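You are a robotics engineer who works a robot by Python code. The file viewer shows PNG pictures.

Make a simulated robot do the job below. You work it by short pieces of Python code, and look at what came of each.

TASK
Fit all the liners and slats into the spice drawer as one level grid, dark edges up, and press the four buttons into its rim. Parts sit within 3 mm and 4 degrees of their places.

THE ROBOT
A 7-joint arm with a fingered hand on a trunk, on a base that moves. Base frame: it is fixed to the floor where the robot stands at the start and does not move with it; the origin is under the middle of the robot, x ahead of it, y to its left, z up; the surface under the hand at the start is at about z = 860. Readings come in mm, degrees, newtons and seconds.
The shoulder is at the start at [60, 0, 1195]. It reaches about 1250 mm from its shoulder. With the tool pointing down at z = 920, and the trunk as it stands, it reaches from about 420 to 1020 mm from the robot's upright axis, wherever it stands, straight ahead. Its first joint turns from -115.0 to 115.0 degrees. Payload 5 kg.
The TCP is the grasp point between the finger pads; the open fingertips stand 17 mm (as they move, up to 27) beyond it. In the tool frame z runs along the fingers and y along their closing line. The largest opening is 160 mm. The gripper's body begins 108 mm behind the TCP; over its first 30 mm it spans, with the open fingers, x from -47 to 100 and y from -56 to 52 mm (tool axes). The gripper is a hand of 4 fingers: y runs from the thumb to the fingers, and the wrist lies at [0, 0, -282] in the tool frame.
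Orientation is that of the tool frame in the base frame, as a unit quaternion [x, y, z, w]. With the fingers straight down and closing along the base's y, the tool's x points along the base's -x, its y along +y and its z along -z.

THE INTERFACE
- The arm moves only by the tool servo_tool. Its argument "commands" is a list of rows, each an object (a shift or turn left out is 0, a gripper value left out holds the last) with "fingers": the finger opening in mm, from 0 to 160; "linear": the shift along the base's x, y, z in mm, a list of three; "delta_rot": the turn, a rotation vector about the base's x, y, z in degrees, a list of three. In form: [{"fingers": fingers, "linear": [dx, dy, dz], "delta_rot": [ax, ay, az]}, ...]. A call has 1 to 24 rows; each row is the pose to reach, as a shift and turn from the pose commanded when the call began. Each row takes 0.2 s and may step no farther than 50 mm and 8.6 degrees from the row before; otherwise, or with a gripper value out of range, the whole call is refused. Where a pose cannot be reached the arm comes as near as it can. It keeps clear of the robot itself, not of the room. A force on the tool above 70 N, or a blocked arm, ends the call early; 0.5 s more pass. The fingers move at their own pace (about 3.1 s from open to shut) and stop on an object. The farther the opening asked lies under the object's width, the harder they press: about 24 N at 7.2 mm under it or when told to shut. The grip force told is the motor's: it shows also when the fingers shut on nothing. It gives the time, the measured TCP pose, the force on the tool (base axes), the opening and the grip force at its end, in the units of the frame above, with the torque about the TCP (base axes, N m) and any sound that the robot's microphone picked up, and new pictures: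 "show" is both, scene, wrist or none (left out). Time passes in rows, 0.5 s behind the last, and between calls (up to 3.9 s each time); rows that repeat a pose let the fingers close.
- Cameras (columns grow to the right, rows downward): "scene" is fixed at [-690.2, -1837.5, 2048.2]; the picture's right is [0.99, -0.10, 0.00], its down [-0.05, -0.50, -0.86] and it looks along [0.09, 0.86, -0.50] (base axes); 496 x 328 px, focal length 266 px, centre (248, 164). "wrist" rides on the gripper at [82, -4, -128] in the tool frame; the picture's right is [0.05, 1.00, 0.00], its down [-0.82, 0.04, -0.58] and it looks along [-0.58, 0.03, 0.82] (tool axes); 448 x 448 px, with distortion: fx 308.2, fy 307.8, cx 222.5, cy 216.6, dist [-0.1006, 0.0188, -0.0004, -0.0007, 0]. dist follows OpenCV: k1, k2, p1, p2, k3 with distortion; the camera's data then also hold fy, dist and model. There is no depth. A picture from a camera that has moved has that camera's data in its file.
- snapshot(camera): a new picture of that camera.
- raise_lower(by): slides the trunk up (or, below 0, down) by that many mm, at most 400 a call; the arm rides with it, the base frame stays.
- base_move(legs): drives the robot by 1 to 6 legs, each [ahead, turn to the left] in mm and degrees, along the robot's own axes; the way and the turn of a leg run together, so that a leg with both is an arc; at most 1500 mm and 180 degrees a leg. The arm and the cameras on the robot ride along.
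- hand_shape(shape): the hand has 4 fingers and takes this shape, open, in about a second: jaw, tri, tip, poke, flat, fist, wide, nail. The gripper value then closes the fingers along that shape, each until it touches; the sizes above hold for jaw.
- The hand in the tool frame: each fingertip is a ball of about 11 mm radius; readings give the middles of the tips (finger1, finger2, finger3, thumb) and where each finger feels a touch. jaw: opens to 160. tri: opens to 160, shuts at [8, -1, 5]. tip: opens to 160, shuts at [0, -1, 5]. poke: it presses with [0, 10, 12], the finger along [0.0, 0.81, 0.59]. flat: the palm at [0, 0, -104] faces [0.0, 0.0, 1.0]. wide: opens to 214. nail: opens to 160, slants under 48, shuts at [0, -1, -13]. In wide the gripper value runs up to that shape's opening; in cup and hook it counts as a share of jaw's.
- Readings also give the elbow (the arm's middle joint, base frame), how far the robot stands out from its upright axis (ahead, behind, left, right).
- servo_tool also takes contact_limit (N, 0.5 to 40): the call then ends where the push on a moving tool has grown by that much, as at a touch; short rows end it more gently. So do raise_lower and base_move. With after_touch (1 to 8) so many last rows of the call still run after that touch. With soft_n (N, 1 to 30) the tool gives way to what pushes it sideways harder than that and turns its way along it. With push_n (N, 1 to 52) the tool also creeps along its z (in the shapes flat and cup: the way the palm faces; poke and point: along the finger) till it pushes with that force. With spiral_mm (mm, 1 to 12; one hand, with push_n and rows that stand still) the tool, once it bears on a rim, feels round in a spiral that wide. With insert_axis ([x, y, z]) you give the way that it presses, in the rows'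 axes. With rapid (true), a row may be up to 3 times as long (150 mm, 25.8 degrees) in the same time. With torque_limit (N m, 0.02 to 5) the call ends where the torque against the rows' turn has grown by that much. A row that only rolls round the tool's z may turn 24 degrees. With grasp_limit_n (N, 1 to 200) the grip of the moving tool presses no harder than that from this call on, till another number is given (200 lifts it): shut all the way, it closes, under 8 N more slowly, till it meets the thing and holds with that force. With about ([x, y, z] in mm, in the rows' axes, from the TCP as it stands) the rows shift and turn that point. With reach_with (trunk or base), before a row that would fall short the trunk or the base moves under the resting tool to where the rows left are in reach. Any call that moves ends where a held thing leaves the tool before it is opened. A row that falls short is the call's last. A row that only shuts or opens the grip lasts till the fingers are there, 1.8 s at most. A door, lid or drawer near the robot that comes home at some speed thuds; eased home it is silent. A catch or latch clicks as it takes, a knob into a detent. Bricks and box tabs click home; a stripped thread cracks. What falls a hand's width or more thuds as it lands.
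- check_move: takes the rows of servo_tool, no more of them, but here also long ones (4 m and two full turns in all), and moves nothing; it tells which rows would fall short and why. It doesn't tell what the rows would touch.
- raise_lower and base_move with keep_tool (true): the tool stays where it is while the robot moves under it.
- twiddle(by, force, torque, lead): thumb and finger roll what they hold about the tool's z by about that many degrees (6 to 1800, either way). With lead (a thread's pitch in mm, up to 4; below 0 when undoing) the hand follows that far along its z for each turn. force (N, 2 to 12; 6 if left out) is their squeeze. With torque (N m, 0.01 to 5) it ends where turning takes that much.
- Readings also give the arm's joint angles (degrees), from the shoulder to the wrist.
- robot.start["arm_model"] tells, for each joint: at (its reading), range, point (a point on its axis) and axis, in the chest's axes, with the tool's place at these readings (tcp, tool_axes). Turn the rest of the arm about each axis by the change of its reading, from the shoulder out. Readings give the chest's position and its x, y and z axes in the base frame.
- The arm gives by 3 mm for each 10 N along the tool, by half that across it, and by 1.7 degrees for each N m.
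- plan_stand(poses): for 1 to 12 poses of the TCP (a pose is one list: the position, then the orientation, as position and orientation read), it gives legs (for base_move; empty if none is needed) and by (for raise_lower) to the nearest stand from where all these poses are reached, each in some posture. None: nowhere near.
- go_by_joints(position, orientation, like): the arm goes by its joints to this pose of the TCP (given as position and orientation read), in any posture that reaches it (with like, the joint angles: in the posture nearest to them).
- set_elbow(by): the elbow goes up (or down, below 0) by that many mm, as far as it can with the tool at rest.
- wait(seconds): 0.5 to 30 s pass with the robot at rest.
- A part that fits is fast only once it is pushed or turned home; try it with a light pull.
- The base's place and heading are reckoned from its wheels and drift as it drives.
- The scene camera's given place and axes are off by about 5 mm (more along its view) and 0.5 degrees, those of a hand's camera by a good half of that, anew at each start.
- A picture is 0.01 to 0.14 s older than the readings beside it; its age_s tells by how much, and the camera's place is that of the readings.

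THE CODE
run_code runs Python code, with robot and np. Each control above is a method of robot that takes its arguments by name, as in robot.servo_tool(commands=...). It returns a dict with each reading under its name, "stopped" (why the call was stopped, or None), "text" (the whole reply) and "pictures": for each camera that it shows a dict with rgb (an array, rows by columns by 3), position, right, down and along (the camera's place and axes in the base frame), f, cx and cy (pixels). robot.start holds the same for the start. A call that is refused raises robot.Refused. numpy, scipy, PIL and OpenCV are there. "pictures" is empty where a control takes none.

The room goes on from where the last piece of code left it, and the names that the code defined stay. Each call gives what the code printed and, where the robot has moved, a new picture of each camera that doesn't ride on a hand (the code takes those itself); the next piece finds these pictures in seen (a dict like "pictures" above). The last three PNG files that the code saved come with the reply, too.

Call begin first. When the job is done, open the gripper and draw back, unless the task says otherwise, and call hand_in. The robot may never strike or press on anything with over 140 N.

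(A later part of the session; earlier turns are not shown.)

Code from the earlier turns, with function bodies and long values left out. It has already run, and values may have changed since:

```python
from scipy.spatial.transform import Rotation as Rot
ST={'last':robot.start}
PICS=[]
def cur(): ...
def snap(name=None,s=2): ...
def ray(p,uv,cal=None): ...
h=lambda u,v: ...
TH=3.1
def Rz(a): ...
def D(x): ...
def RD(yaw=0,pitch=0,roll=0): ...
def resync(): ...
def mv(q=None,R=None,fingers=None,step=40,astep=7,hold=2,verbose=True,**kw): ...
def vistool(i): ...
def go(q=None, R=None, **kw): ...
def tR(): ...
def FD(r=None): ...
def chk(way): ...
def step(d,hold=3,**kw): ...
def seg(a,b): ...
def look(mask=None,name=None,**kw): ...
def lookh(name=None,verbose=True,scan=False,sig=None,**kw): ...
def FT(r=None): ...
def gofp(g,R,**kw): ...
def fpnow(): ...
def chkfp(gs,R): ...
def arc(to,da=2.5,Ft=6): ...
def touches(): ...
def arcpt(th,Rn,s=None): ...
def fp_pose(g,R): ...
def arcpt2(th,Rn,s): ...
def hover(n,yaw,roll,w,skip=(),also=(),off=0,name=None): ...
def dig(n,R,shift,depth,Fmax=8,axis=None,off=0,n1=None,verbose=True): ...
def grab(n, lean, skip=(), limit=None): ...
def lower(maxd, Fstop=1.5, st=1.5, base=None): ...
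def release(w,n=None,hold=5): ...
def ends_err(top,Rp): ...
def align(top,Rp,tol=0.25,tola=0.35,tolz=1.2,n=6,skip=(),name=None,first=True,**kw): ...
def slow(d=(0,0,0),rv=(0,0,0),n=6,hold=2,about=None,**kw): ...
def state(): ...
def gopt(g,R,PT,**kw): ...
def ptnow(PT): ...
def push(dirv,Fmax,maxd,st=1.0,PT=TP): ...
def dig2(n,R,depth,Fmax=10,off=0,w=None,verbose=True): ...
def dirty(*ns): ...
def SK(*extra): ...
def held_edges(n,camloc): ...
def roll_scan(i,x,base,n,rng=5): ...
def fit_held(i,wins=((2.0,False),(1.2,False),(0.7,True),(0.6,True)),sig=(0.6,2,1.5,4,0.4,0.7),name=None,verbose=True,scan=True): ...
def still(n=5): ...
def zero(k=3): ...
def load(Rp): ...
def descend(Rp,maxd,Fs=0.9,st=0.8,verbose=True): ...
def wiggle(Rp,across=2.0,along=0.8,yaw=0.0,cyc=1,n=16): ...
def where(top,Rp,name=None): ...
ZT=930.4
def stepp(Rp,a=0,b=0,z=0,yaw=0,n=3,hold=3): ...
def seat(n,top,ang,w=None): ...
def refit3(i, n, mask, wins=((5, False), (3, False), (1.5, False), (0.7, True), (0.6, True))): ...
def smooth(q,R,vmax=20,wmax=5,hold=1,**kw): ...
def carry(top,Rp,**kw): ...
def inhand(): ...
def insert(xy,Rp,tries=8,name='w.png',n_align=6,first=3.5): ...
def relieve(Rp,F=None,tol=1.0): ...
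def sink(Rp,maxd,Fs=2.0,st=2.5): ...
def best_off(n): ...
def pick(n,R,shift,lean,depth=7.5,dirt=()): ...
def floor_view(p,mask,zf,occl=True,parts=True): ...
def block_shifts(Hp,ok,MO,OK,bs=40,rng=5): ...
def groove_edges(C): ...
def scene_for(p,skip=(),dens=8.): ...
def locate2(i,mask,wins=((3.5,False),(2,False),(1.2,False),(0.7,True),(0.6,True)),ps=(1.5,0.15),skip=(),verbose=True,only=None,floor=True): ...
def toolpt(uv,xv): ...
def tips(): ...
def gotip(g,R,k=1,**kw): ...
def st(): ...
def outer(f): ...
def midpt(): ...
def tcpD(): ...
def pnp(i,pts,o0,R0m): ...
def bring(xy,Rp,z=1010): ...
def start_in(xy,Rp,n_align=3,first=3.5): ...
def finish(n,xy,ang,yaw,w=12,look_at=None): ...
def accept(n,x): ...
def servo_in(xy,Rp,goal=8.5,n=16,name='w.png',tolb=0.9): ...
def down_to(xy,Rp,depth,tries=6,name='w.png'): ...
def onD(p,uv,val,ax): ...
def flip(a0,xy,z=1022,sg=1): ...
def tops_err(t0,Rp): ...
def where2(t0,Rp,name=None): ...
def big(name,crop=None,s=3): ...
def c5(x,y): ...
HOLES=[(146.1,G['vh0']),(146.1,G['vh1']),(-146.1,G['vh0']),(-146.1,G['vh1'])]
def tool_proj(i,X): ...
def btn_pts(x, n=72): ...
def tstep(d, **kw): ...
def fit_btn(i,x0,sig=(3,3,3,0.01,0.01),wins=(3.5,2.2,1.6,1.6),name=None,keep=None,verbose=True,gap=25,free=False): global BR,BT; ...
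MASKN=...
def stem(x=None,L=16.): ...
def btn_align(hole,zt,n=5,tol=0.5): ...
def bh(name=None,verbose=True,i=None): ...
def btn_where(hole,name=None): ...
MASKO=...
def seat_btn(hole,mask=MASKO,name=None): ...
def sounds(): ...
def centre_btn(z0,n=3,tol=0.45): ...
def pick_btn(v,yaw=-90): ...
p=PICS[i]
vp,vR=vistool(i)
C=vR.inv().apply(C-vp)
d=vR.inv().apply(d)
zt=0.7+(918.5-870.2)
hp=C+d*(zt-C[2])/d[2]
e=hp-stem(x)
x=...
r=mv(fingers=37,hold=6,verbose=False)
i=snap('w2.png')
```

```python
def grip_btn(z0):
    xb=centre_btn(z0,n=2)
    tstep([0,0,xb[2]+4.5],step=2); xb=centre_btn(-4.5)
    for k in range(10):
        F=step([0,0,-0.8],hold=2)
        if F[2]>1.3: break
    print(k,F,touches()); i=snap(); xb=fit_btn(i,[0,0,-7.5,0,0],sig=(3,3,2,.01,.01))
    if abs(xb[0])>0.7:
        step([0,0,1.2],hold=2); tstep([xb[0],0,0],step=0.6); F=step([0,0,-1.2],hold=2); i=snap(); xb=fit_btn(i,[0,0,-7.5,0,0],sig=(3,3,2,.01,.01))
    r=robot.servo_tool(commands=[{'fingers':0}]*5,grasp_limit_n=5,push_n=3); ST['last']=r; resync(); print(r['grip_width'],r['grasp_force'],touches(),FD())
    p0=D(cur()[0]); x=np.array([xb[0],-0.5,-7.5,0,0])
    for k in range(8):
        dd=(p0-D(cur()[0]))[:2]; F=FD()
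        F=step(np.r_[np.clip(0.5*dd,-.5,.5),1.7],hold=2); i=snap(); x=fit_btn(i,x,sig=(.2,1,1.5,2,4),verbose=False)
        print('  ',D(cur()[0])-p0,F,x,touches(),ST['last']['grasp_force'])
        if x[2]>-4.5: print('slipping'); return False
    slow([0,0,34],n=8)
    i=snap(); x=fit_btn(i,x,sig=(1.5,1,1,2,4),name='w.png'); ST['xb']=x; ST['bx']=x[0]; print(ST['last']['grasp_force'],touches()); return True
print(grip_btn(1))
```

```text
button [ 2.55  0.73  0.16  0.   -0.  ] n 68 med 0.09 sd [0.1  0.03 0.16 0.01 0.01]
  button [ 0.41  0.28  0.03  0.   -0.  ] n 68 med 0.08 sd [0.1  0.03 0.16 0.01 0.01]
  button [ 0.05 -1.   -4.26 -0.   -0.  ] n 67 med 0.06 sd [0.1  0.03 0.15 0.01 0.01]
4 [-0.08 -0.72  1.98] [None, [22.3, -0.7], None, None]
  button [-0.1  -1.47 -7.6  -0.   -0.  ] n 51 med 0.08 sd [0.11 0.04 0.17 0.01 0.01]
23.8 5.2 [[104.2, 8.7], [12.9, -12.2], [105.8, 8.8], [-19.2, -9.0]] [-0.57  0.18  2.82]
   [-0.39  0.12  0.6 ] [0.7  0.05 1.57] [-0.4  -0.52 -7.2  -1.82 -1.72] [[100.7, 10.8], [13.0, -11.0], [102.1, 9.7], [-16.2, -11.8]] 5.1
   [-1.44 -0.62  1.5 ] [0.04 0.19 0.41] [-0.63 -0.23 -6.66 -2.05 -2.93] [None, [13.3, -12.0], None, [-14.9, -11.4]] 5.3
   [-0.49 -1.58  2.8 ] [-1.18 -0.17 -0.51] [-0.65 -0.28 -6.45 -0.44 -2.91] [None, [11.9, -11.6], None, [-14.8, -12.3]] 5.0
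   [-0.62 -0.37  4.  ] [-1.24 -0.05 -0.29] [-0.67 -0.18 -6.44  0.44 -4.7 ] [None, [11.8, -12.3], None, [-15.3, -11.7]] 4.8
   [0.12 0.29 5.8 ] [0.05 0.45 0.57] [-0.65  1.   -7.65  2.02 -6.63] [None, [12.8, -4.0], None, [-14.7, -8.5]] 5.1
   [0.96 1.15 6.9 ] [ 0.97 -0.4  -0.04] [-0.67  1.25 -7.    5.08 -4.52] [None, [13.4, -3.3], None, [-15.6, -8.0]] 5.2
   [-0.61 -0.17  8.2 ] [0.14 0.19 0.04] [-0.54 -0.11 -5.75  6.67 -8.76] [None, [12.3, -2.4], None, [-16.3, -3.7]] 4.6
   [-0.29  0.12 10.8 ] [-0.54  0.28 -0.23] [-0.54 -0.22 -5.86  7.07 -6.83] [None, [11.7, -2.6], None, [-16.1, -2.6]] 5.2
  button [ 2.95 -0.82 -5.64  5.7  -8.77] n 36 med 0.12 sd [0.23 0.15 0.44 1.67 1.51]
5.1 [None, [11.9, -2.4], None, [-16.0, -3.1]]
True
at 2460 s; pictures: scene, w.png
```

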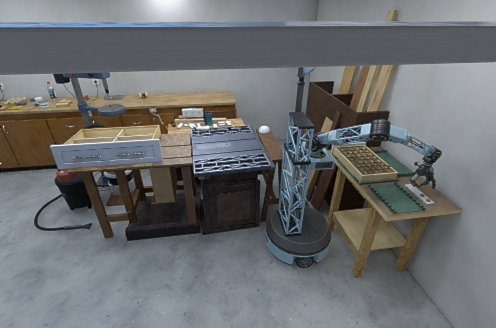

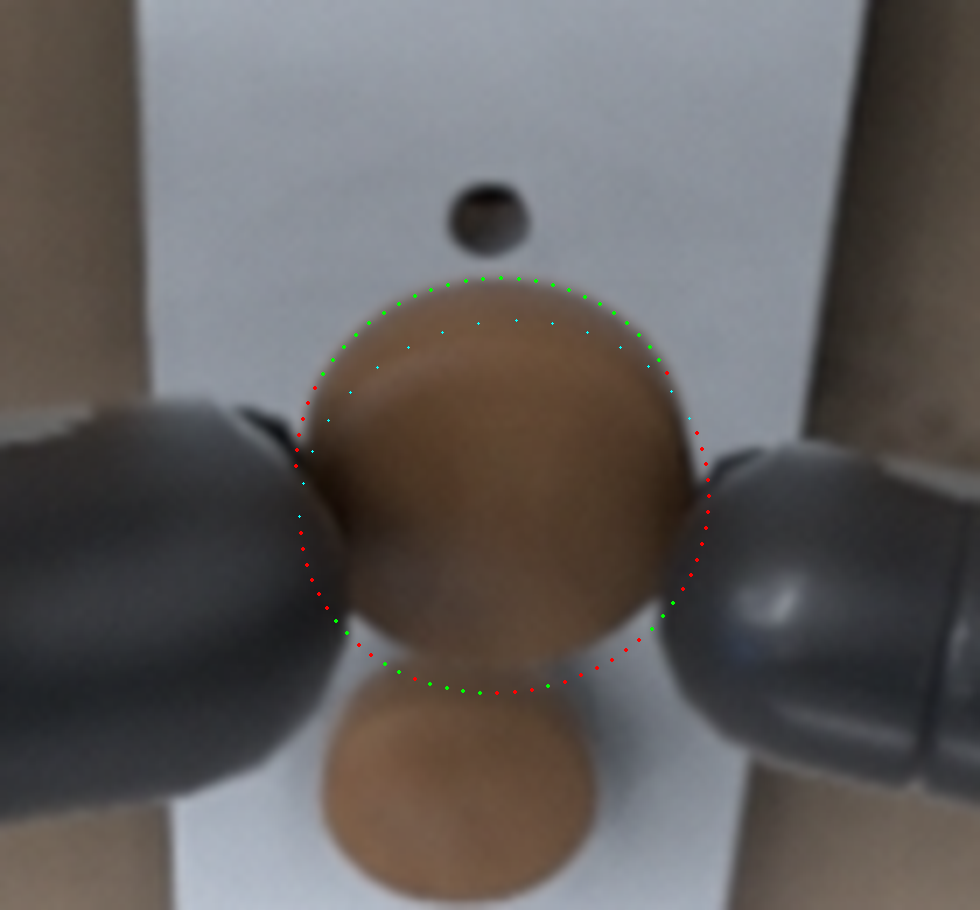

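```python
i=len(PICS)-1
x=fit_btn(i,[0,-1,0,0,0],sig=(3,2,3,3,6),wins=(5,3,2.2,1.6),gap=35,name='w2.png')
p=PICS[i]; vp,vR=vistool(i); c=tool_proj(i,np.array([[2.95,-0.82,-5.64]]))
g=PICS[i]['rgb'].astype(float).mean(2); sub=g[150:178,212:242]; wgt=np.clip(np.median(sub)-25-sub,0,40); yy,xx=np.mgrid[150:178,212:242]; hc=np.array([(xx*wgt).sum(),(yy*wgt).sum()])/wgt.sum(); print(hc)
C,d=ray(p,hc); C=vR.inv().apply(C-vp); d=vR.inv().apply(d); zt=0.7+(cur()[0][2]-870.2); hp=C+d*(zt-C[2])/d[2]; print('hole',hp,'stem',stem(x))
e=hp-stem(x)
slow(tR().apply([e[0],e[1],e[2]-3])@Rz(TH),n=10,hold=3); zero(1)
for k in range(13):
    F=step([0,0,-1.0],hold=2); i=snap(); x=fit_btn(i,x,sig=(.3,1,1.5,3,6),gap=35,verbose=False); print(k,F,x,round(cur()[0][2],1))
    if F[2]>2.0: break
fit_btn(i,x,sig=(.3,1,1.5,3,6),gap=35,name='w.png');
```

```text
button [-0.7  -1.13  0.65 -0.16 -1.46] n 38 med 0.08 sd [0.23 0.11 0.53 1.08 1.31]
[224.29 168.34]
hole [-0.08 -1.58 44.3 ] stem [-1.11 -1.08 16.65]
  zero [-0.14  0.06  0.11] [-0.02  0.    0.  ]
0 [-0.32  0.18 -0.15] [-1.11 -1.01  1.77  1.01 -5.19] 889.6
1 [-0.22 -0.28  0.01] [-1.12 -0.95  2.2   1.55 -7.46] 887.5
2 [ 0.27 -0.13  0.13] [-1.28 -0.95  2.37  1.64 -7.29] 887.4
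3 [-0.1 -0.1 -0.4] [-1.04 -0.9   1.89  1.66 -7.25] 885.9
4 [-0.4  -0.44  0.54] [-1.   -0.91  1.77  2.41 -6.35] 885.6
5 [-0.59  0.15  0.01] [-1.01 -0.87  2.01  2.3  -7.55] 884.6
6 [-0.71  0.33  0.39] [-0.9  -0.82  1.77  2.64 -6.43] 884.0
7 [-0.65 -0.19 -0.12] [-0.95 -0.93  1.79  1.89 -6.1 ] 883.1
8 [-0.57 -0.82  0.28] [-0.91 -0.86  1.7   2.42 -7.49] 882.0
9 [-0.2  -0.45  0.72] [-0.86 -1.01  1.65  1.16 -7.27] 881.9
10 [-0.6   0.    0.32] [-0.8  -0.95  1.52  2.02 -6.6 ] 879.3
11 [-0.24 -0.12 -0.01] [-0.81 -1.04  1.55  1.11 -6.59] 878.2
12 [-0.16 -0.36  0.3 ] [-0.86 -1.09  1.42  0.33 -4.16] 877.0
  button [-0.88 -1.11  1.45  0.15 -4.19] n 44 med 0.08 sd [0.18 0.14 0.44 1.35 1.31]
at 2473 s; pictures: scene, w2.png, w.png
```

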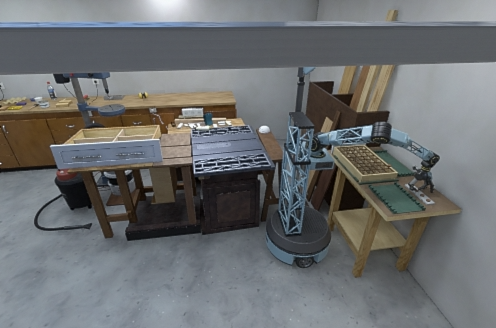

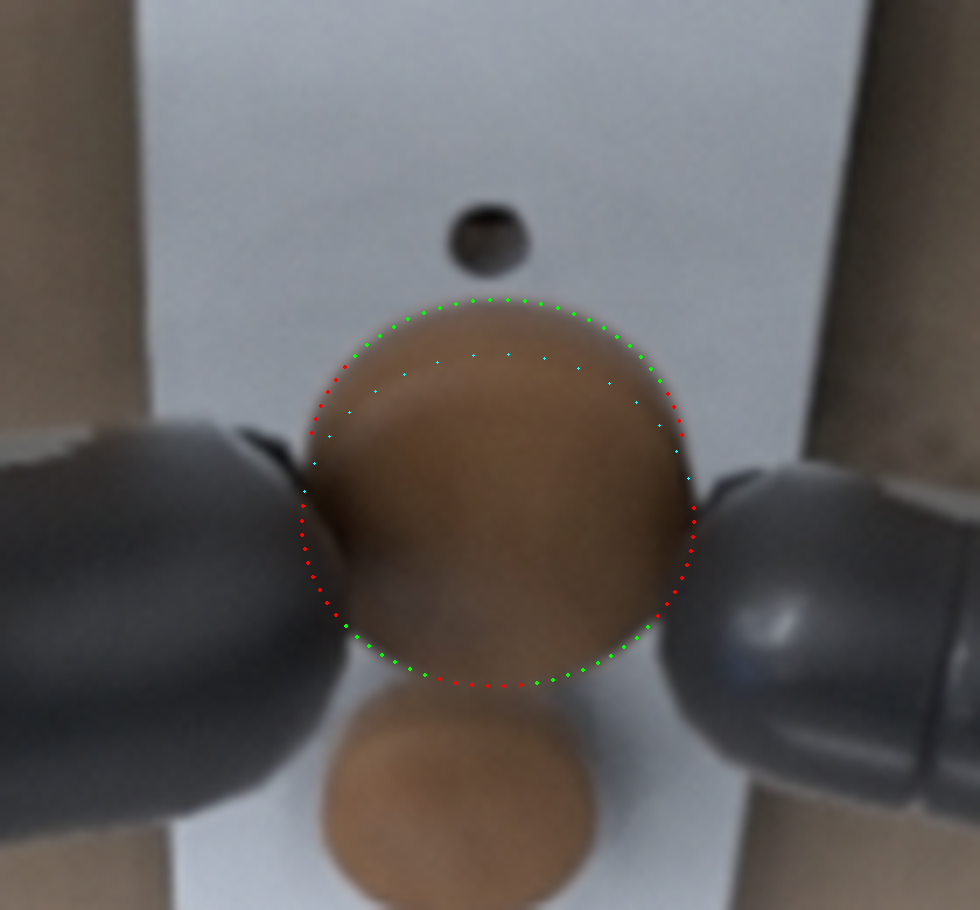

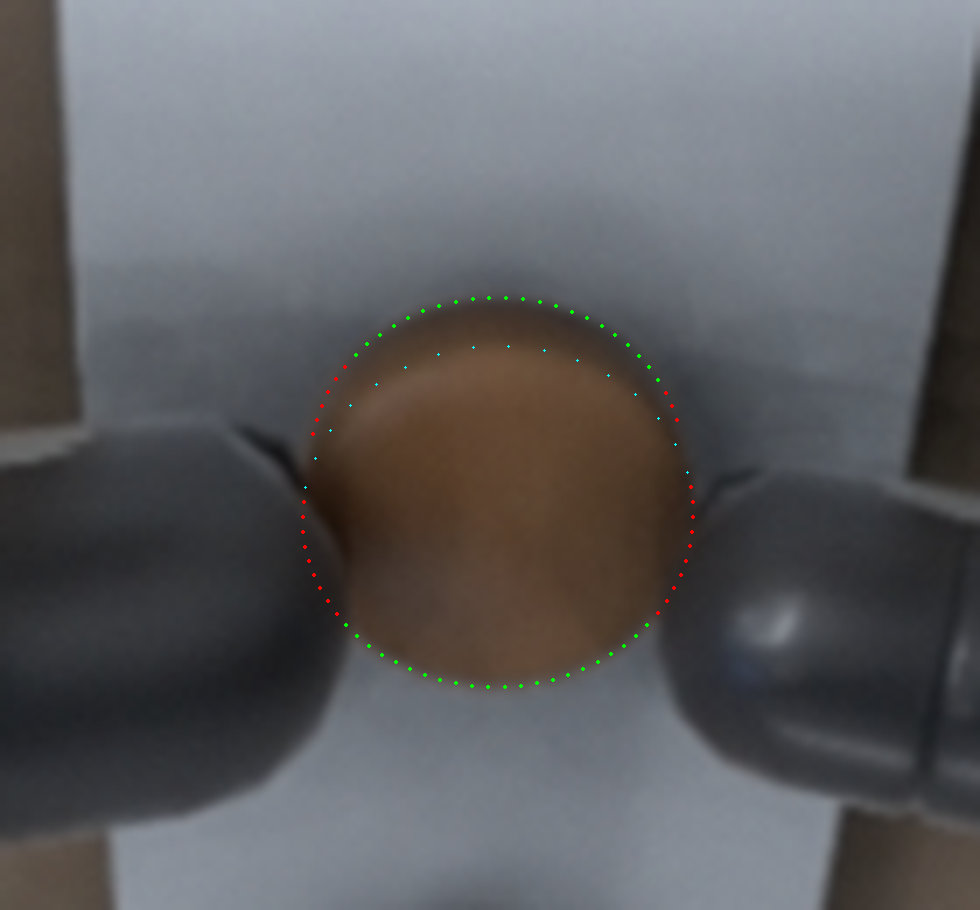

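```python
def grip_btn(z0,lim=4.5):
    xb=centre_btn(z0,n=2)
    tstep([0,0,xb[2]+4.5],step=2); xb=centre_btn(-4.5)
    for k in range(10):
        F=step([0,0,-0.8],hold=2)
        if F[2]>1.3: break
    print(k,F,touches()); i=snap(); xb=fit_btn(i,[0,0,-7.5,0,0],sig=(3,3,2,.01,.01))
    if abs(xb[0])>0.7 or abs(xb[1]+0.45)>0.7:
        step([0,0,1.2],hold=2); tstep([xb[0],xb[1]+0.45,0],step=0.6); F=step([0,0,-1.2],hold=2); i=snap(); xb=fit_btn(i,[0,0,-7.5,0,0],sig=(3,3,2,.01,.01))
    r=robot.servo_tool(commands=[{'fingers':0}]*5,grasp_limit_n=lim,push_n=2.5); ST['last']=r; resync(); print(r['grip_width'],r['grasp_force'],touches(),FD())
    p0=D(cur()[0]); r=robot.raise_lower(by=40); ST['last']=r; resync(); print(D(cur()[0])-p0,r['chest position'],r['stopped'])
    i=snap(); x=fit_btn(i,[xb[0],-0.5,-6,0,0],sig=(1.5,1,2.5,2,4),wins=(6,3.5,2.2,1.6),name='w.png'); ST['xb']=x; ST['bx']=x[0]; print(ST['last']['grasp_force'],ST['last']['grip_width'],touches())
    return x[2]<-5 and ST['last']['grip_width']>22
mv(fingers=37,hold=6,verbose=False)
print(grip_btn(0))
```

```text
button [-1.37 -1.28  0.28 -0.   -0.  ] n 67 med 0.11 sd [0.11 0.03 0.17 0.01 0.01]
  button [ 0.99 -1.13  0.01 -0.   -0.  ] n 67 med 0.10 sd [0.11 0.03 0.17 0.01 0.01]
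  button [ 0.1  -0.08 -4.48  0.   -0.  ] n 68 med 0.08 sd [0.11 0.03 0.16 0.01 0.01]
5 [0.05 0.85 1.97] [None, [23.3, -0.7], None, [-30.9, -0.3]]
  button [-0.69  0.39 -7.83 -0.   -0.  ] n 51 med 0.08 sd [0.11 0.04 0.17 0.01 0.01]
  button [-0.29 -0.83 -7.4  -0.   -0.  ] n 51 med 0.07 sd [0.11 0.04 0.17 0.01 0.01]
24.3 4.4 [None, [14.2, -9.8], None, [-17.6, -10.1]] [-0.15  0.14  2.56]
[ 0.99  1.65 38.4 ] [1.2, -0.0, 1178.5] None
  button [-0.47 -0.73 -7.06 -0.74 -1.54] n 44 med 0.13 sd [0.19 0.1  0.39 0.98 1.06]
4.9 22.9 [None, [11.4, -12.2], None, [-15.1, -11.7]]
True
at 2488 s; pictures: scene, w.png
```

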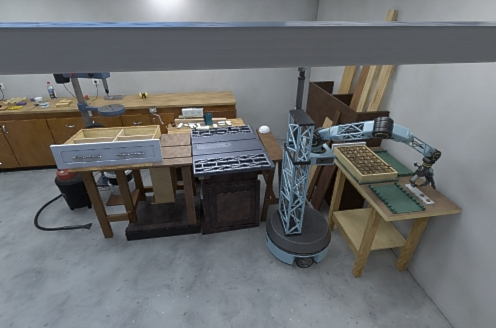

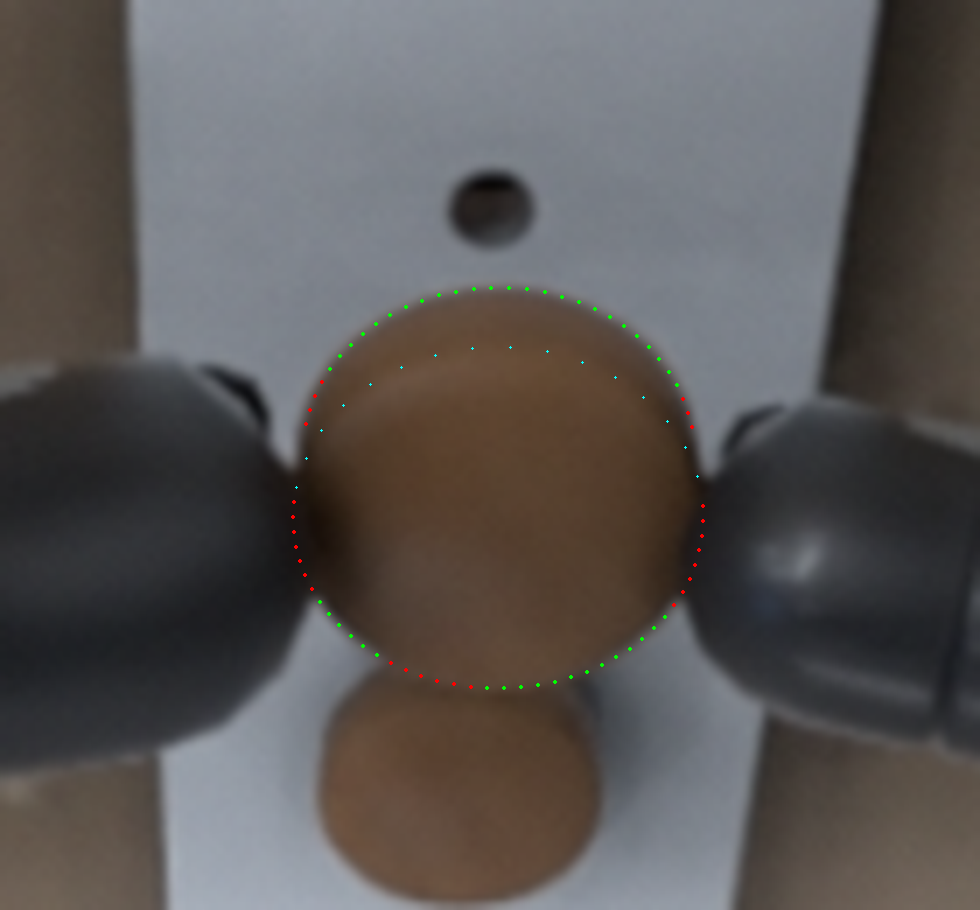

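```python
def btn_align(hole,zt,n=5,tol=0.5):
    for k in range(n):
        e=btn_where(hole); e[:2]=0.5*(e[:2]+ST['top'][:2]); d=np.array([0,0,zt])-e
        if np.abs(d[:2]).max()<tol and abs(d[2])<1.5: return e
        if k>0: d[:2]*=0.6
        slow(d,n=max(3,int(np.linalg.norm(d)/5)),hold=3)
    e=btn_where(hole); e[:2]=0.5*(e[:2]+ST['top'][:2]); return e
def btn_in(hole):
    btn_align(hole,20,n=1); e=btn_align(hole,3.5,n=4); zero(2)
    for k in range(22):
        F=FD()-ST['F0']; t=ST['top']; inside=t[2]<14
        exy=t[:2] if inside else 0.5*(e[:2]+t[:2])
        d=np.r_[np.clip(-0.5*exy,-0.6,0.6),-1.0 if F[2]<1.0 else (0 if F[2]<2 else 0.4)]
        slow(d,n=2,hold=3); e=btn_where(hole,'w.png'); F=FD()-ST['F0']
        if ST['top'][2]<9.2: return True
        if F[2]>3.5 or np.abs(F[:2]).max()>2.5: break
    return False
hole=HOLES[1]; R=RD(-90,0,0)
smooth([205,-420,985],R,vmax=15); bh()
smooth([205,hole[1],985],R,vmax=25); bh(); print(ST['last']['grip_width'],ST['last']['grasp_force'])
ST['fix']=np.array([1.5,1.5,-1,-0.25,0.25,0.08])
smooth([hole[0]+15,hole[1],980],R,vmax=12)
look(mask=MASKN,name='w2.png',floor=False,wins=((7,False),(3.5,False),(2,False),(1.2,False),(0.7,True),(0.6,True)))
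print(btn_in(hole))
```

```text
button [-0.46 -0.85 -6.66 -1.38 -3.02] n 44 med 0.11 sd [0.05 0.12 0.21 1.13 1.04]
  button [-0.44 -1.24 -6.42 -2.98 -3.91] n 50 med 0.13 sd [0.05 0.12 0.16 1.06 0.77]
22.2 4.4
  look 612 D [161.81 140.57 982.67] bias [ 1.65  0.8  -0.22] [-0.19 -0.28  0.23] fix [-0.73  1.   -0.83 -0.2  -0.08  0.15] n 443 floor 0 med 0.27 fl 0.00 sd [0.33 0.13 0.31 0.04 0.11 0.02]
  tip [15.49 -1.41 43.04] top [14.59 -0.04 58.96] xb [-0.48 -1.   -6.54 -2.94 -4.98] F [-0.32 -0.38 -0.4 ] g 4.6
  tip [ 0.08  0.13 20.91] top [-0.97  1.05 36.85] xb [-0.44 -1.07 -6.75 -3.42 -3.34] F [ 0.02 -0.09  0.2 ] g 5.0
  tip [ 0.04 -0.09 20.77] top [-1.03  0.95 36.7 ] xb [-0.45 -1.07 -6.66 -3.38 -3.74] F [ 0.02 -0.09  0.2 ] g 5.0
  tip [-1.04 -0.44  4.16] top [-1.61  0.15 20.13] xb [-0.42 -1.01 -7.06 -1.73 -2.14] F [-0.2  -0.08 -0.26] g 3.6
  tip [ 0.11 -0.6   3.04] top [-0.52  0.09 19.02] xb [-0.43 -1.02 -6.98 -1.83 -2.52] F [ 0.18 -0.25 -0.22] g 4.4
  zero [ 0.19  0.17 -0.01] [ 0.03 -0.    0.02]
  tip [ 1.69 -0.62  1.73] top [ 0.37  0.08 17.66] xb [-0.44 -1.23 -6.53 -4.24 -2.62] F [-0.13  0.01 -0.01] g 4.5
  tip [ 0.87 -0.51  1.31] top [-0.58  0.26 17.23] xb [-0.43 -1.28 -6.53 -4.75 -2.84] F [ 0.42 -0.12 -0.22] g 4.7
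  tip [ 0.95 -0.45  0.78] top [-0.06  0.34 16.73] xb [-0.44 -0.86 -7.01 -3.12 -2.91] F [0.32 0.07 0.68] g 4.8
  tip [ 0.89 -0.23  0.96] top [ 0.09  0.33 16.93] xb [-0.44 -0.73 -7.64 -2.27 -2.09] F [-0.21  0.17  1.94] g 4.0
  tip [ 0.78 -0.19  1.06] top [ 0.16  0.4  17.04] xb [-0.43 -0.68 -7.83 -1.6  -2.23] F [-0.13  0.03  3.  ] g 4.8
  tip [ 0.7  -0.19  1.04] top [-0.1   0.35 17.01] xb [-0.44 -0.87 -7.82 -2.21 -2.03] F [-0.25 -0.35  2.53] g 4.9
  tip [-0.04  0.06  1.04] top [-1.02  0.65 17.  ] xb [-0.43 -0.92 -7.4  -2.91 -2.22] F [-0.07 -0.2   1.63] g 4.6
  tip [ 0.02 -0.04  1.01] top [-0.97  0.64 16.96] xb [-0.43 -0.88 -7.35 -2.93 -2.55] F [ 0.54 -0.06  1.65] g 4.2
  tip [-0.13 -0.38  0.91] top [-1.16 -0.23 16.88] xb [-0.43 -0.9  -7.03 -2.97 -0.67] F [0.28 0.34 0.91] g 3.9
  tip [0.61 0.09 1.31] top [-0.41  0.55 17.27] xb [-0.44 -1.15 -7.59 -2.76 -1.75] F [-0.33 -0.1   2.28] g 4.7
  tip [ 0.66 -0.35  0.94] top [-0.39 -0.28 16.91] xb [-0.43 -1.02 -7.13 -3.01 -0.39] F [-0.33  0.22  1.15] g 3.8
  tip [ 0.6  -0.37  1.  ] top [-0.4  -0.31 16.97] xb [-0.43 -1.06 -7.15 -2.85 -0.36] F [-0.36  0.1   0.97] g 4.4
  tip [0.33 0.22 1.32] top [-0.69  0.7  17.28] xb [-0.42 -0.98 -7.82 -2.91 -1.82] F [ 0.42 -0.34  2.86] g 4.4
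  tip [0.45 0.16 1.26] top [-0.51  0.59 17.23] xb [-0.43 -0.95 -7.84 -2.71 -1.67] F [ 0.09 -0.72  3.04] g 4.2
  tip [0.48 0.18 1.27] top [-0.57  0.58 17.23] xb [-0.44 -1.   -7.83 -2.98 -1.57] F [ 0.15 -0.18  3.21] g 4.4
  tip [ 0.53 -0.39  0.83] top [-0.55 -0.32 16.8 ] xb [-0.44 -0.87 -7.15 -3.18 -0.37] F [0.3  0.12 1.07] g 4.2
  tip [0.64 0.1  1.24] top [-0.45  0.68 17.19] xb [-0.43 -0.96 -7.3  -3.08 -2.19] F [-0.07 -0.16  1.27] g 4.2
  tip [ 0.57 -0.19  1.08] top [-0.56 -0.2  17.04] xb [-0.44 -0.92 -7.45 -3.25 -0.09] F [0.02 0.05 2.14] g 4.4
  tip [ 0.62 -0.22  1.09] top [-0.59 -0.23 17.04] xb [-0.44 -0.95 -7.45 -3.52 -0.09] F [ 0.21 -0.55  2.5 ] g 4.3
  tip [ 0.56 -0.27  1.05] top [-0.53 -0.15 17.01] xb [-0.44 -0.93 -7.19 -3.08 -0.57] F [0.04 0.05 1.67] g 4.8
  tip [ 0.57 -0.29  1.07] top [-0.54 -0.17 17.03] xb [-0.44 -0.94 -7.18 -3.14 -0.59] F [0.03 0.03 1.32] g 4.7
  tip [0.68 0.17 1.32] top [-0.41  0.86 17.27] xb [-0.43 -0.99 -7.28 -3.12 -2.62] F [-0.16 -0.02  0.98] g 4.2
False
at 2531 s; pictures: scene, w2.png, w.png
```

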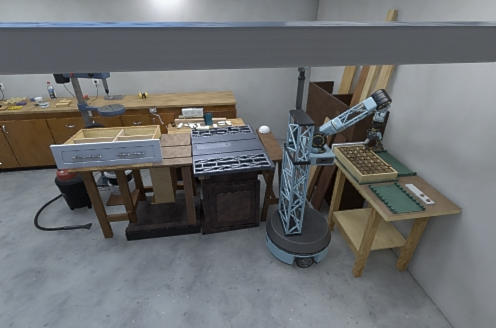

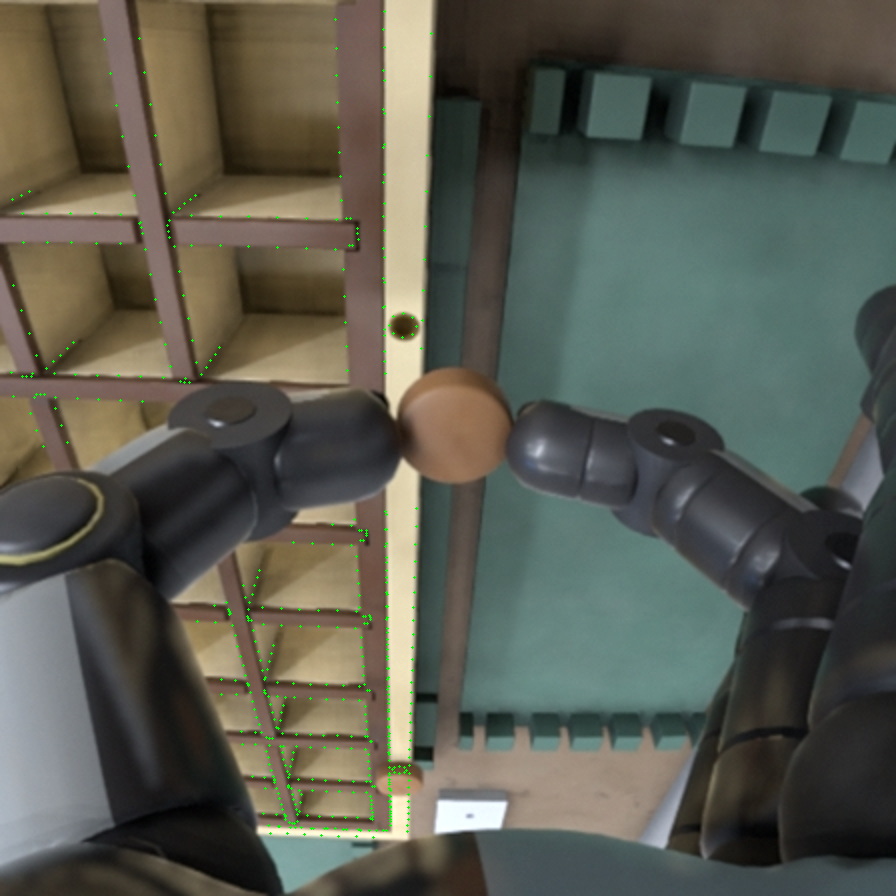

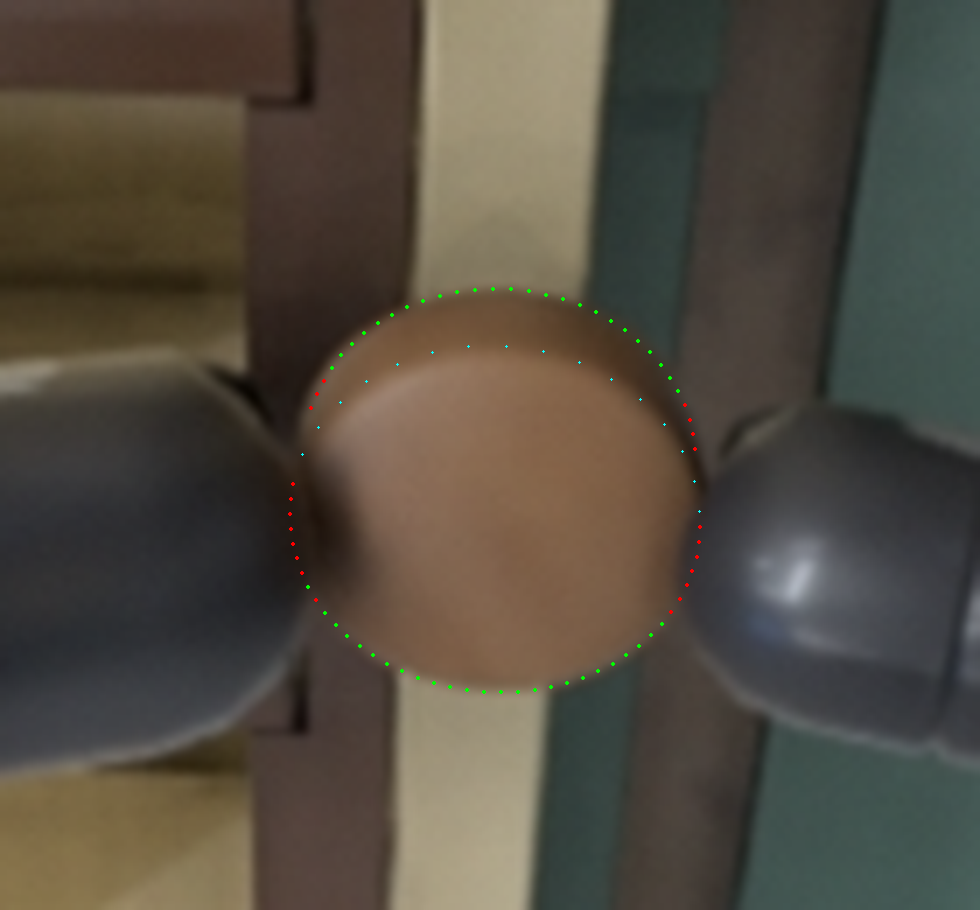

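```python
def hop(hole,target):
    slow([0,0,2.0],n=2,hold=2); e=btn_where(hole)
    for k in range(2):
        d=np.array(target)-ST['top'][:2]
        if np.abs(d).max()<0.35: break
        slow(np.r_[d*(0.9 if k==0 else 0.6),0],n=2,hold=3); e=btn_where(hole)
    for k in range(5):
        d=np.array(target)-ST['top'][:2]
        slow(np.r_[np.clip(0.4*d,-.4,.4),-0.9],n=2,hold=3); e=btn_where(hole,'w.png'); F=FD()-ST['F0']
        if ST['top'][2]<15.0: return True
        if F[2]>1.2: return False
    return ST['top'][2]<15.6
for tg in[(-0.6,-1.5),(-2.0,0),(-0.6,1.8),(1.0,0)]:
    print('target',tg); ok=hop(hole,tg)
    if ok: break
print(ok)
```

```text
target (-0.6, -1.5)
  tip [ 0.6  -0.13  2.82] top [-0.5   0.34 18.78] xb [-0.43 -0.95 -7.   -3.2  -1.8 ] F [-0.55  0.17  0.06] g 4.5
  tip [ 0.66 -1.5   2.86] top [-0.44 -1.04 18.81] xb [-0.43 -0.97 -7.03 -3.1  -1.78] F [ 0.39 -0.27 -0.17] g 4.1
  tip [ 0.79 -1.5   2.76] top [-0.37 -1.02 18.71] xb [-0.43 -0.98 -6.99 -3.37 -1.83] F [ 0.05 -0.12  0.31] g 4.1
  tip [-0.11 -2.14  1.18] top [-1.14 -1.65 17.14] xb [-0.42 -0.9  -7.   -2.92 -1.9 ] F [ 0.04 -0.26 -0.13] g 4.3
  tip [ 1.04 -2.33  0.2 ] top [-0.1  -1.86 16.15] xb [-0.43 -0.96 -6.98 -3.28 -1.83] F [-0.31  0.19  0.23] g 4.5
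  tip [ 0.22 -1.48  0.51] top [-0.45 -0.73 16.48] xb [-0.44 -0.63 -7.55 -1.66 -2.84] F [ 0.55 -0.28 -0.08] g 4.8
  tip [ 0.06 -1.51  0.53] top [-0.4  -0.72 16.5 ] xb [-0.43 -0.58 -7.55 -0.86 -2.95] F [ 0.23 -0.1   0.08] g 4.6
  tip [ 0.05 -2.29 -1.21] top [-0.26 -1.64 14.78] xb [-0.43 -0.47 -7.28 -0.26 -2.45] F [ 0.09 -0.03  0.26] g 4.6
True
at 2540 s; pictures: scene, w.png
```

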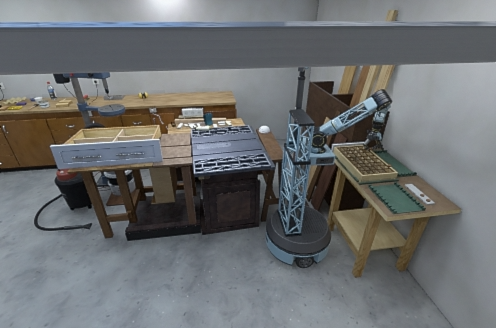

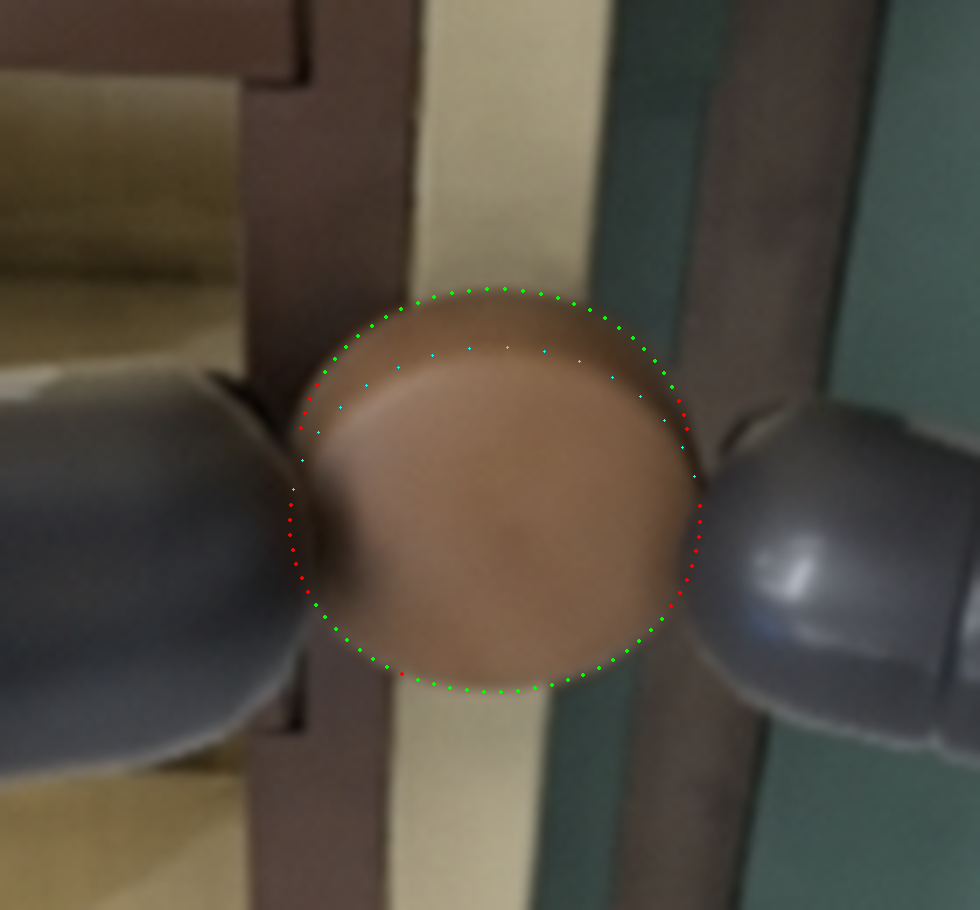

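```python
def btn_down(hole,target,n=14):
    for k in range(n):
        F=FD()-ST['F0']; d=np.array(target)-ST['top'][:2]
        lat=np.clip(0.35*d,-.4,.4)+np.clip(np.where(np.abs(F[:2])>0.8,F[:2]/3,0),-.5,.5)
        slow(np.r_[lat,-1.0 if F[2]<1.8 else 0],n=2,hold=3); e=btn_where(hole,'w.png'); F=FD()-ST['F0']
        if ST['top'][2]<9.0: return True
        if F[2]>4: return False
    return False
ok=btn_down(hole,(-0.3,-0.9)); print(ok,sounds())
```

```text
tip [ 0.08 -2.2  -1.55] top [-0.63 -1.65 14.42] xb [-0.43 -0.86 -6.89 -1.71 -2.08] F [-0.03 -0.14  0.27] g 5.0
  tip [-0.15 -2.01 -2.87] top [-0.95 -1.39 13.1 ] xb [-0.42 -0.81 -6.99 -2.03 -2.39] F [0.08 0.16 0.09] g 4.9
  tip [-0.12 -2.11 -4.28] top [-0.84 -1.36 11.69] xb [-0.43 -0.84 -6.91 -1.8  -2.81] F [0.2  0.17 0.11] g 4.8
  tip [ 0.04 -2.06 -5.28] top [-0.7  -1.36 10.69] xb [-0.44 -0.88 -6.97 -1.74 -2.69] F [-0.19  0.28 -0.26] g 4.8
  tip [ 0.63 -1.94 -6.2 ] top [ 0.09 -1.36  9.78] xb [-0.43 -0.93 -7.02 -1.   -2.25] F [-0.51 -0.19  0.05] g 4.6
  tip [ 0.32 -1.86 -6.8 ] top [-0.45 -0.67  9.14] xb [-0.43 -0.96 -7.46 -1.86 -4.42] F [ 0.04 -0.81  0.47] g 4.7
  tip [ 0.48 -1.84 -7.72] top [-0.35 -1.08  8.24] xb [-0.44 -0.95 -7.6  -2.07 -2.88] F [-0.19 -1.03  0.74] g 4.6
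True []
at 2547 s; pictures: scene, w.png
```

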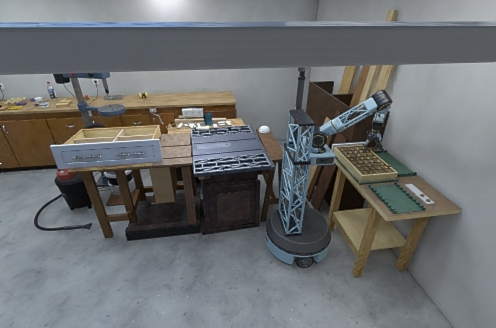

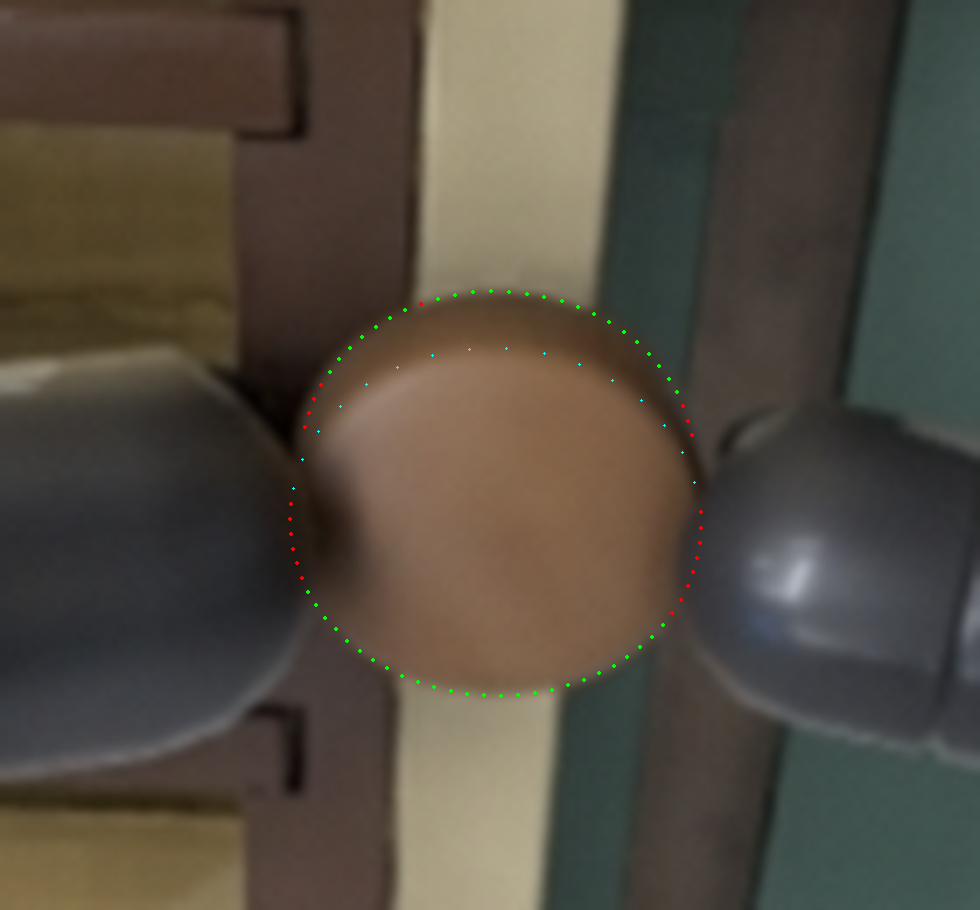

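```python
def btn_press(hole,Fmax=25):
    r=mv(fingers=0,hold=8,verbose=False,grasp_limit_n=8)
    off=tR().apply([0,2.5,0])@Rz(TH)
    go([hole[0]+off[0]*0.4,hole[1]+off[1]*0.4,ZT+14],step=5,verbose=False)
    for k in range(14):
        F=step([0,0,-1.7],hold=2,step=0.9); print('   ',round(D(cur()[0])[2],1),F,sounds())
        if F[2]>Fmax: break
    slow([0,0,30],n=6)
def btn_pull(hole):
    mv(fingers=35,hold=6,verbose=False); look(mask=MASKO,verbose=False,floor=False)
    go([hole[0],hole[1],ZT+12],step=8,verbose=False,hold=3); look(mask=MASKO,verbose=False,floor=False)
    go([hole[0],hole[1],ZT+0.2],step=3,verbose=False,hold=3,contact_limit=4)
    if ST['last']['stopped']: resync(); step([0,0,0.8])
    i=snap(); x0=fit_btn(i,[0,-0.5,-8,0,0],sig=(1,1,2,.1,.1)); print(FD(),touches())
    r=mv(fingers=0,hold=6,verbose=False,grasp_limit_n=4.5); print(r['grip_width'],r['grasp_force'],touches(),FD())
    for k in range(4):
        F=step([0,0,1.0],hold=3); print('   ',F,touches(),ST['last']['grip_width'],end=''); seat_btn(hole,mask=MASKN)
        if F[2]<-3: break
    mv(fingers=36,hold=5,verbose=False); slow([0,0,28],n=6); seat_btn(hole,name='w.png')
step([0,0,0.5],hold=1); mv(fingers=34,hold=5,verbose=False); slow([0,0,30],n=6); ST['plugged']=[0,1]
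seat_btn(hole); btn_press(hole); btn_pull(hole)
```

```text
head top [-0.1  -0.06  9.73]
    940.3 [-0.1  -0.07 -0.15] []
    941.5 [-1.03 -0.53  2.24] []
    941.2 [-2.49 -0.02  5.41] []
    941.0 [-1.66 -2.49  8.1 ] []
    941.7 [-1.52 -3.01 12.78] []
    941.4 [-1.42 -1.04 14.85] []
    941.2 [-1.28 -1.23 17.4 ] []
    939.2 [-2.29 -3.41 22.21] []
    938.7 [-1.78 -2.37 26.74] []
  button [-1.73 -0.35 -8.42 -0.01  0.01] n 51 med 0.12 sd [0.13 0.04 0.18 0.1  0.1 ]
[-0.36 -0.13  0.17] []
22.8 4.5 [None, [11.9, -12.3], None, [-14.6, -12.8]] [ 0.52 -0.01  0.07]
    [0.51 0.61 0.11] [None, [11.2, -12.1], None, [-14.3, -12.9]] 22.8  head top [-0.21 -0.1  10.46]
    [ 0.14  0.2  -1.39] [None, [11.5, -12.0], None, [-15.1, -12.1]] 22.5  head top [-0.2  -0.11 10.35]
    [-0.04 -0.12 -1.74] [None, [12.0, -11.2], None, [-14.8, -10.4]] 22.2  head top [-0.23 -0.1  10.46]
    [ 1.45 -0.09 -0.88] [None, [11.8, -7.9], None, [-15.2, -9.1]] 21.6  head top [-0.37 -0.12 10.67]
  head top [-0.14 -0.09 10.3 ]
at 2582 s; pictures: scene, w.png
```

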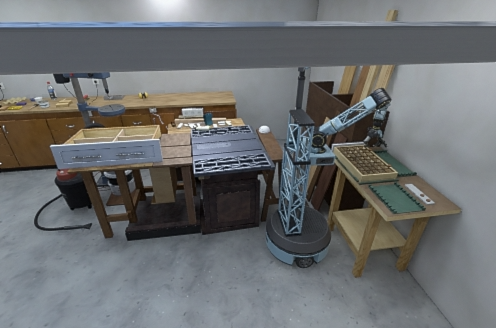

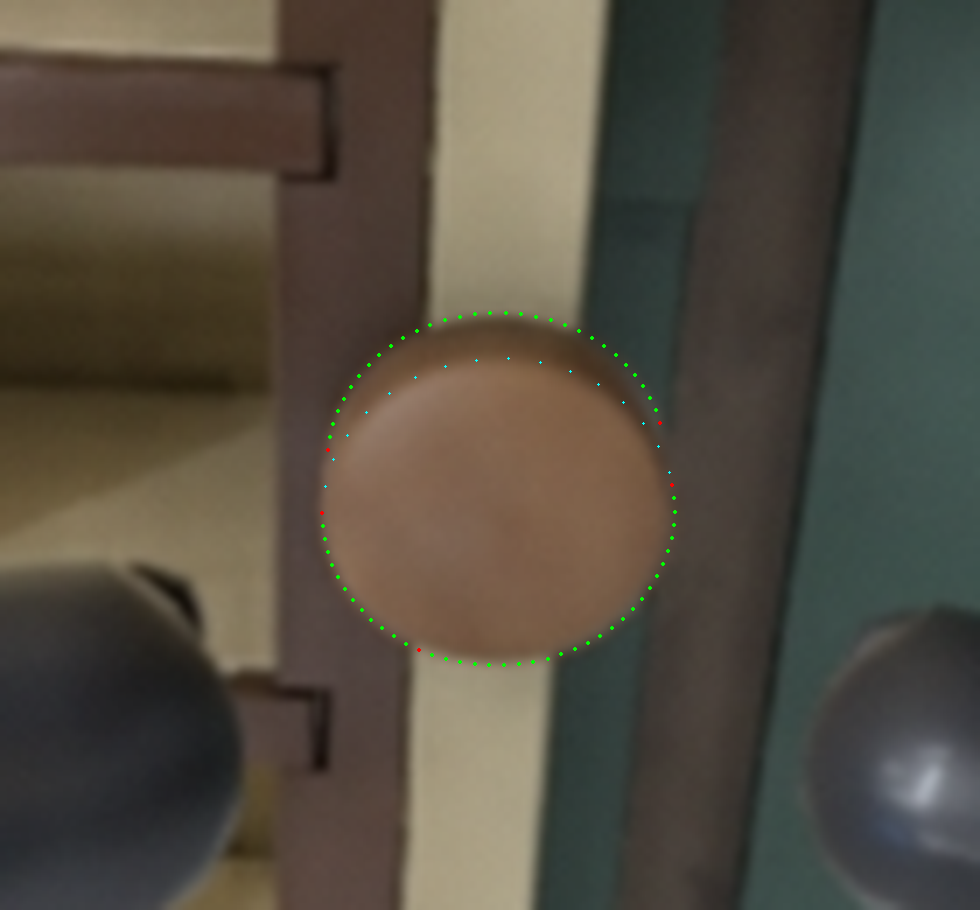

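```python
smooth([150,100,1060],RD(-90,0,0),vmax=25)
r=robot.raise_lower(by=-40); ST['last']=r; resync(); print(r['chest position'],r['position'])
ST['bias']=(np.array([1.5,0.5,-1.]),Rot.identity())
smooth([100,-100,1020],RD(0,0,0),vmax=30,wmax=8)
for u,v in HOLES[2:]:
  for roll in(0,):
    print(u,v,chk([([0,v,1000],RD(90,0,0)),([u,v,1000],RD(90,0,roll)),([u,v,925],RD(90,0,roll))]))
```

```text
[0.0, -0.6, 1137.1] [661.6, 157.6, 1020.3]
-146.1 -148.05031226012383 would fall short: row 3 (row 3: joint 4 at its end (1 is at the shoulder); short by 51.0 mm and 0.0 degrees; the last pose is in reach with the trunk moved by -100.0 mm; with reach_with the robot looks for a place from which the rows are in reach)
fingertips at the last pose, as now bent (base frame): [[256.0, -140.0, 940.0], [350.0, -105.0, 937.0], [253.0, -80.0, 940.0], [410.0, -101.0, 939.0]]
-146.1 140.11552780527884 every row is in reach
fingertips at the last pose, as now bent (base frame): [[240.0, 148.0, 940.0], [334.0, 183.0, 937.0], [238.0, 208.0, 940.0], [394.0, 186.0, 939.0]]
at 2589 s; pictures: scene
```

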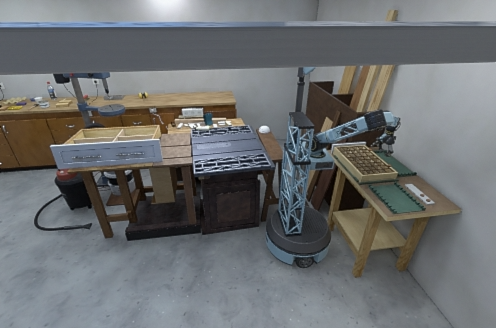

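```python
smooth([50,-148,1080],RD(90,0,0),vmax=25,wmax=8); print(ST['last']['joint angles'])
r=robot.raise_lower(by=-60); ST['last']=r; resync(); print(r['chest position'],r['position'],r['stopped'],[l for l in r['text'].split('\n') if 'reach' in l or 'short' in l])
for u,v in HOLES[2:]:
    print(u,v,chk([([u,v,1000],RD(90,0,0)),([u,v,935],RD(90,0,0)),([u,v,927],RD(90,0,0)),([u,v,920],RD(90,0,0))]).split('\nfinger')[0])
```

```text
[72.2, 65.6, 102.7, 118.5, -63.0, 88.7, -134.3]
[1.4, -1.7, 1077.3] [573.7, -92.9, 1021.7] None []
-146.1 -148.05031226012383 every row is in reach
-146.1 140.11552780527884 every row is in reach
at 2594 s; pictures: scene
```

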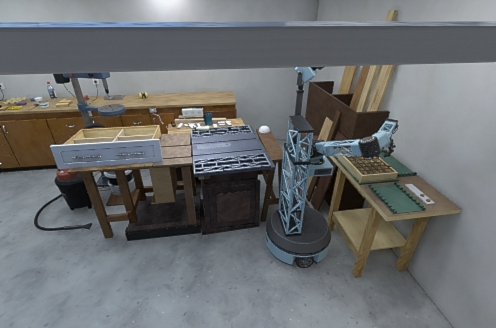

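```python
hole=HOLES[2]; R=RD(90,0,0)
smooth([hole[0],hole[1],1000],R,vmax=20); print(ST['last']['joint angles'],ST['last']['elbow'])
ST['fix']=np.array([2.5,-0.3,0,-0.15,0.15,0.0])
look(mask=MASKO,floor=False,wins=((7,False),(3.5,False),(2,False),(1.2,False),(0.7,True),(0.6,True)))
go([hole[0],hole[1],950],R,step=8,hold=3,contact_limit=5); print(ST['last']['stopped'],ST['last']['joint angles'],ST['last']['elbow'])
look(mask=MASKO,floor=False,name='w.png')
```

```text
[92.6, 68.2, 116.1, 142.5, -56.5, 87.5, -128.3] [80.1, -456.5, 1279.5]
  look 664 D [-145.71 -147.96 1001.26] bias [1.92 0.51 0.26] [-0.18  0.1  -0.23] fix [ 1.94 -0.09  0.73 -0.1  -0.07  0.1 ] n 696 floor 0 med 0.23 fl 0.00 sd [0.28 0.11 0.22 0.03 0.08 0.01]
t2601 D [-150.15 -148.57  948.7 ] err [-2.13 -0.01 -1.04] [-0.17  0.42 -0.16] F [-0.05 -0.16 -0.07] T [-0.01 -0.03  0.04] w 36.7 g 0.0 
None [91.8, 70.1, 109.4, 145.7, -62.9, 84.2, -127.1] [90.4, -464.2, 1263.2]
  look 665 D [-146.49 -149.36  951.02] bias [ 1.53 -0.8   1.28] [-0.24  0.32  0.02] fix [ 1.11 -1.61  1.11  0.02 -0.    0.11] n 400 floor 0 med 0.19 fl 0.00 sd [0.27 0.12 0.21 0.04 0.1  0.02]
at 2601 s; pictures: scene, w.png
```

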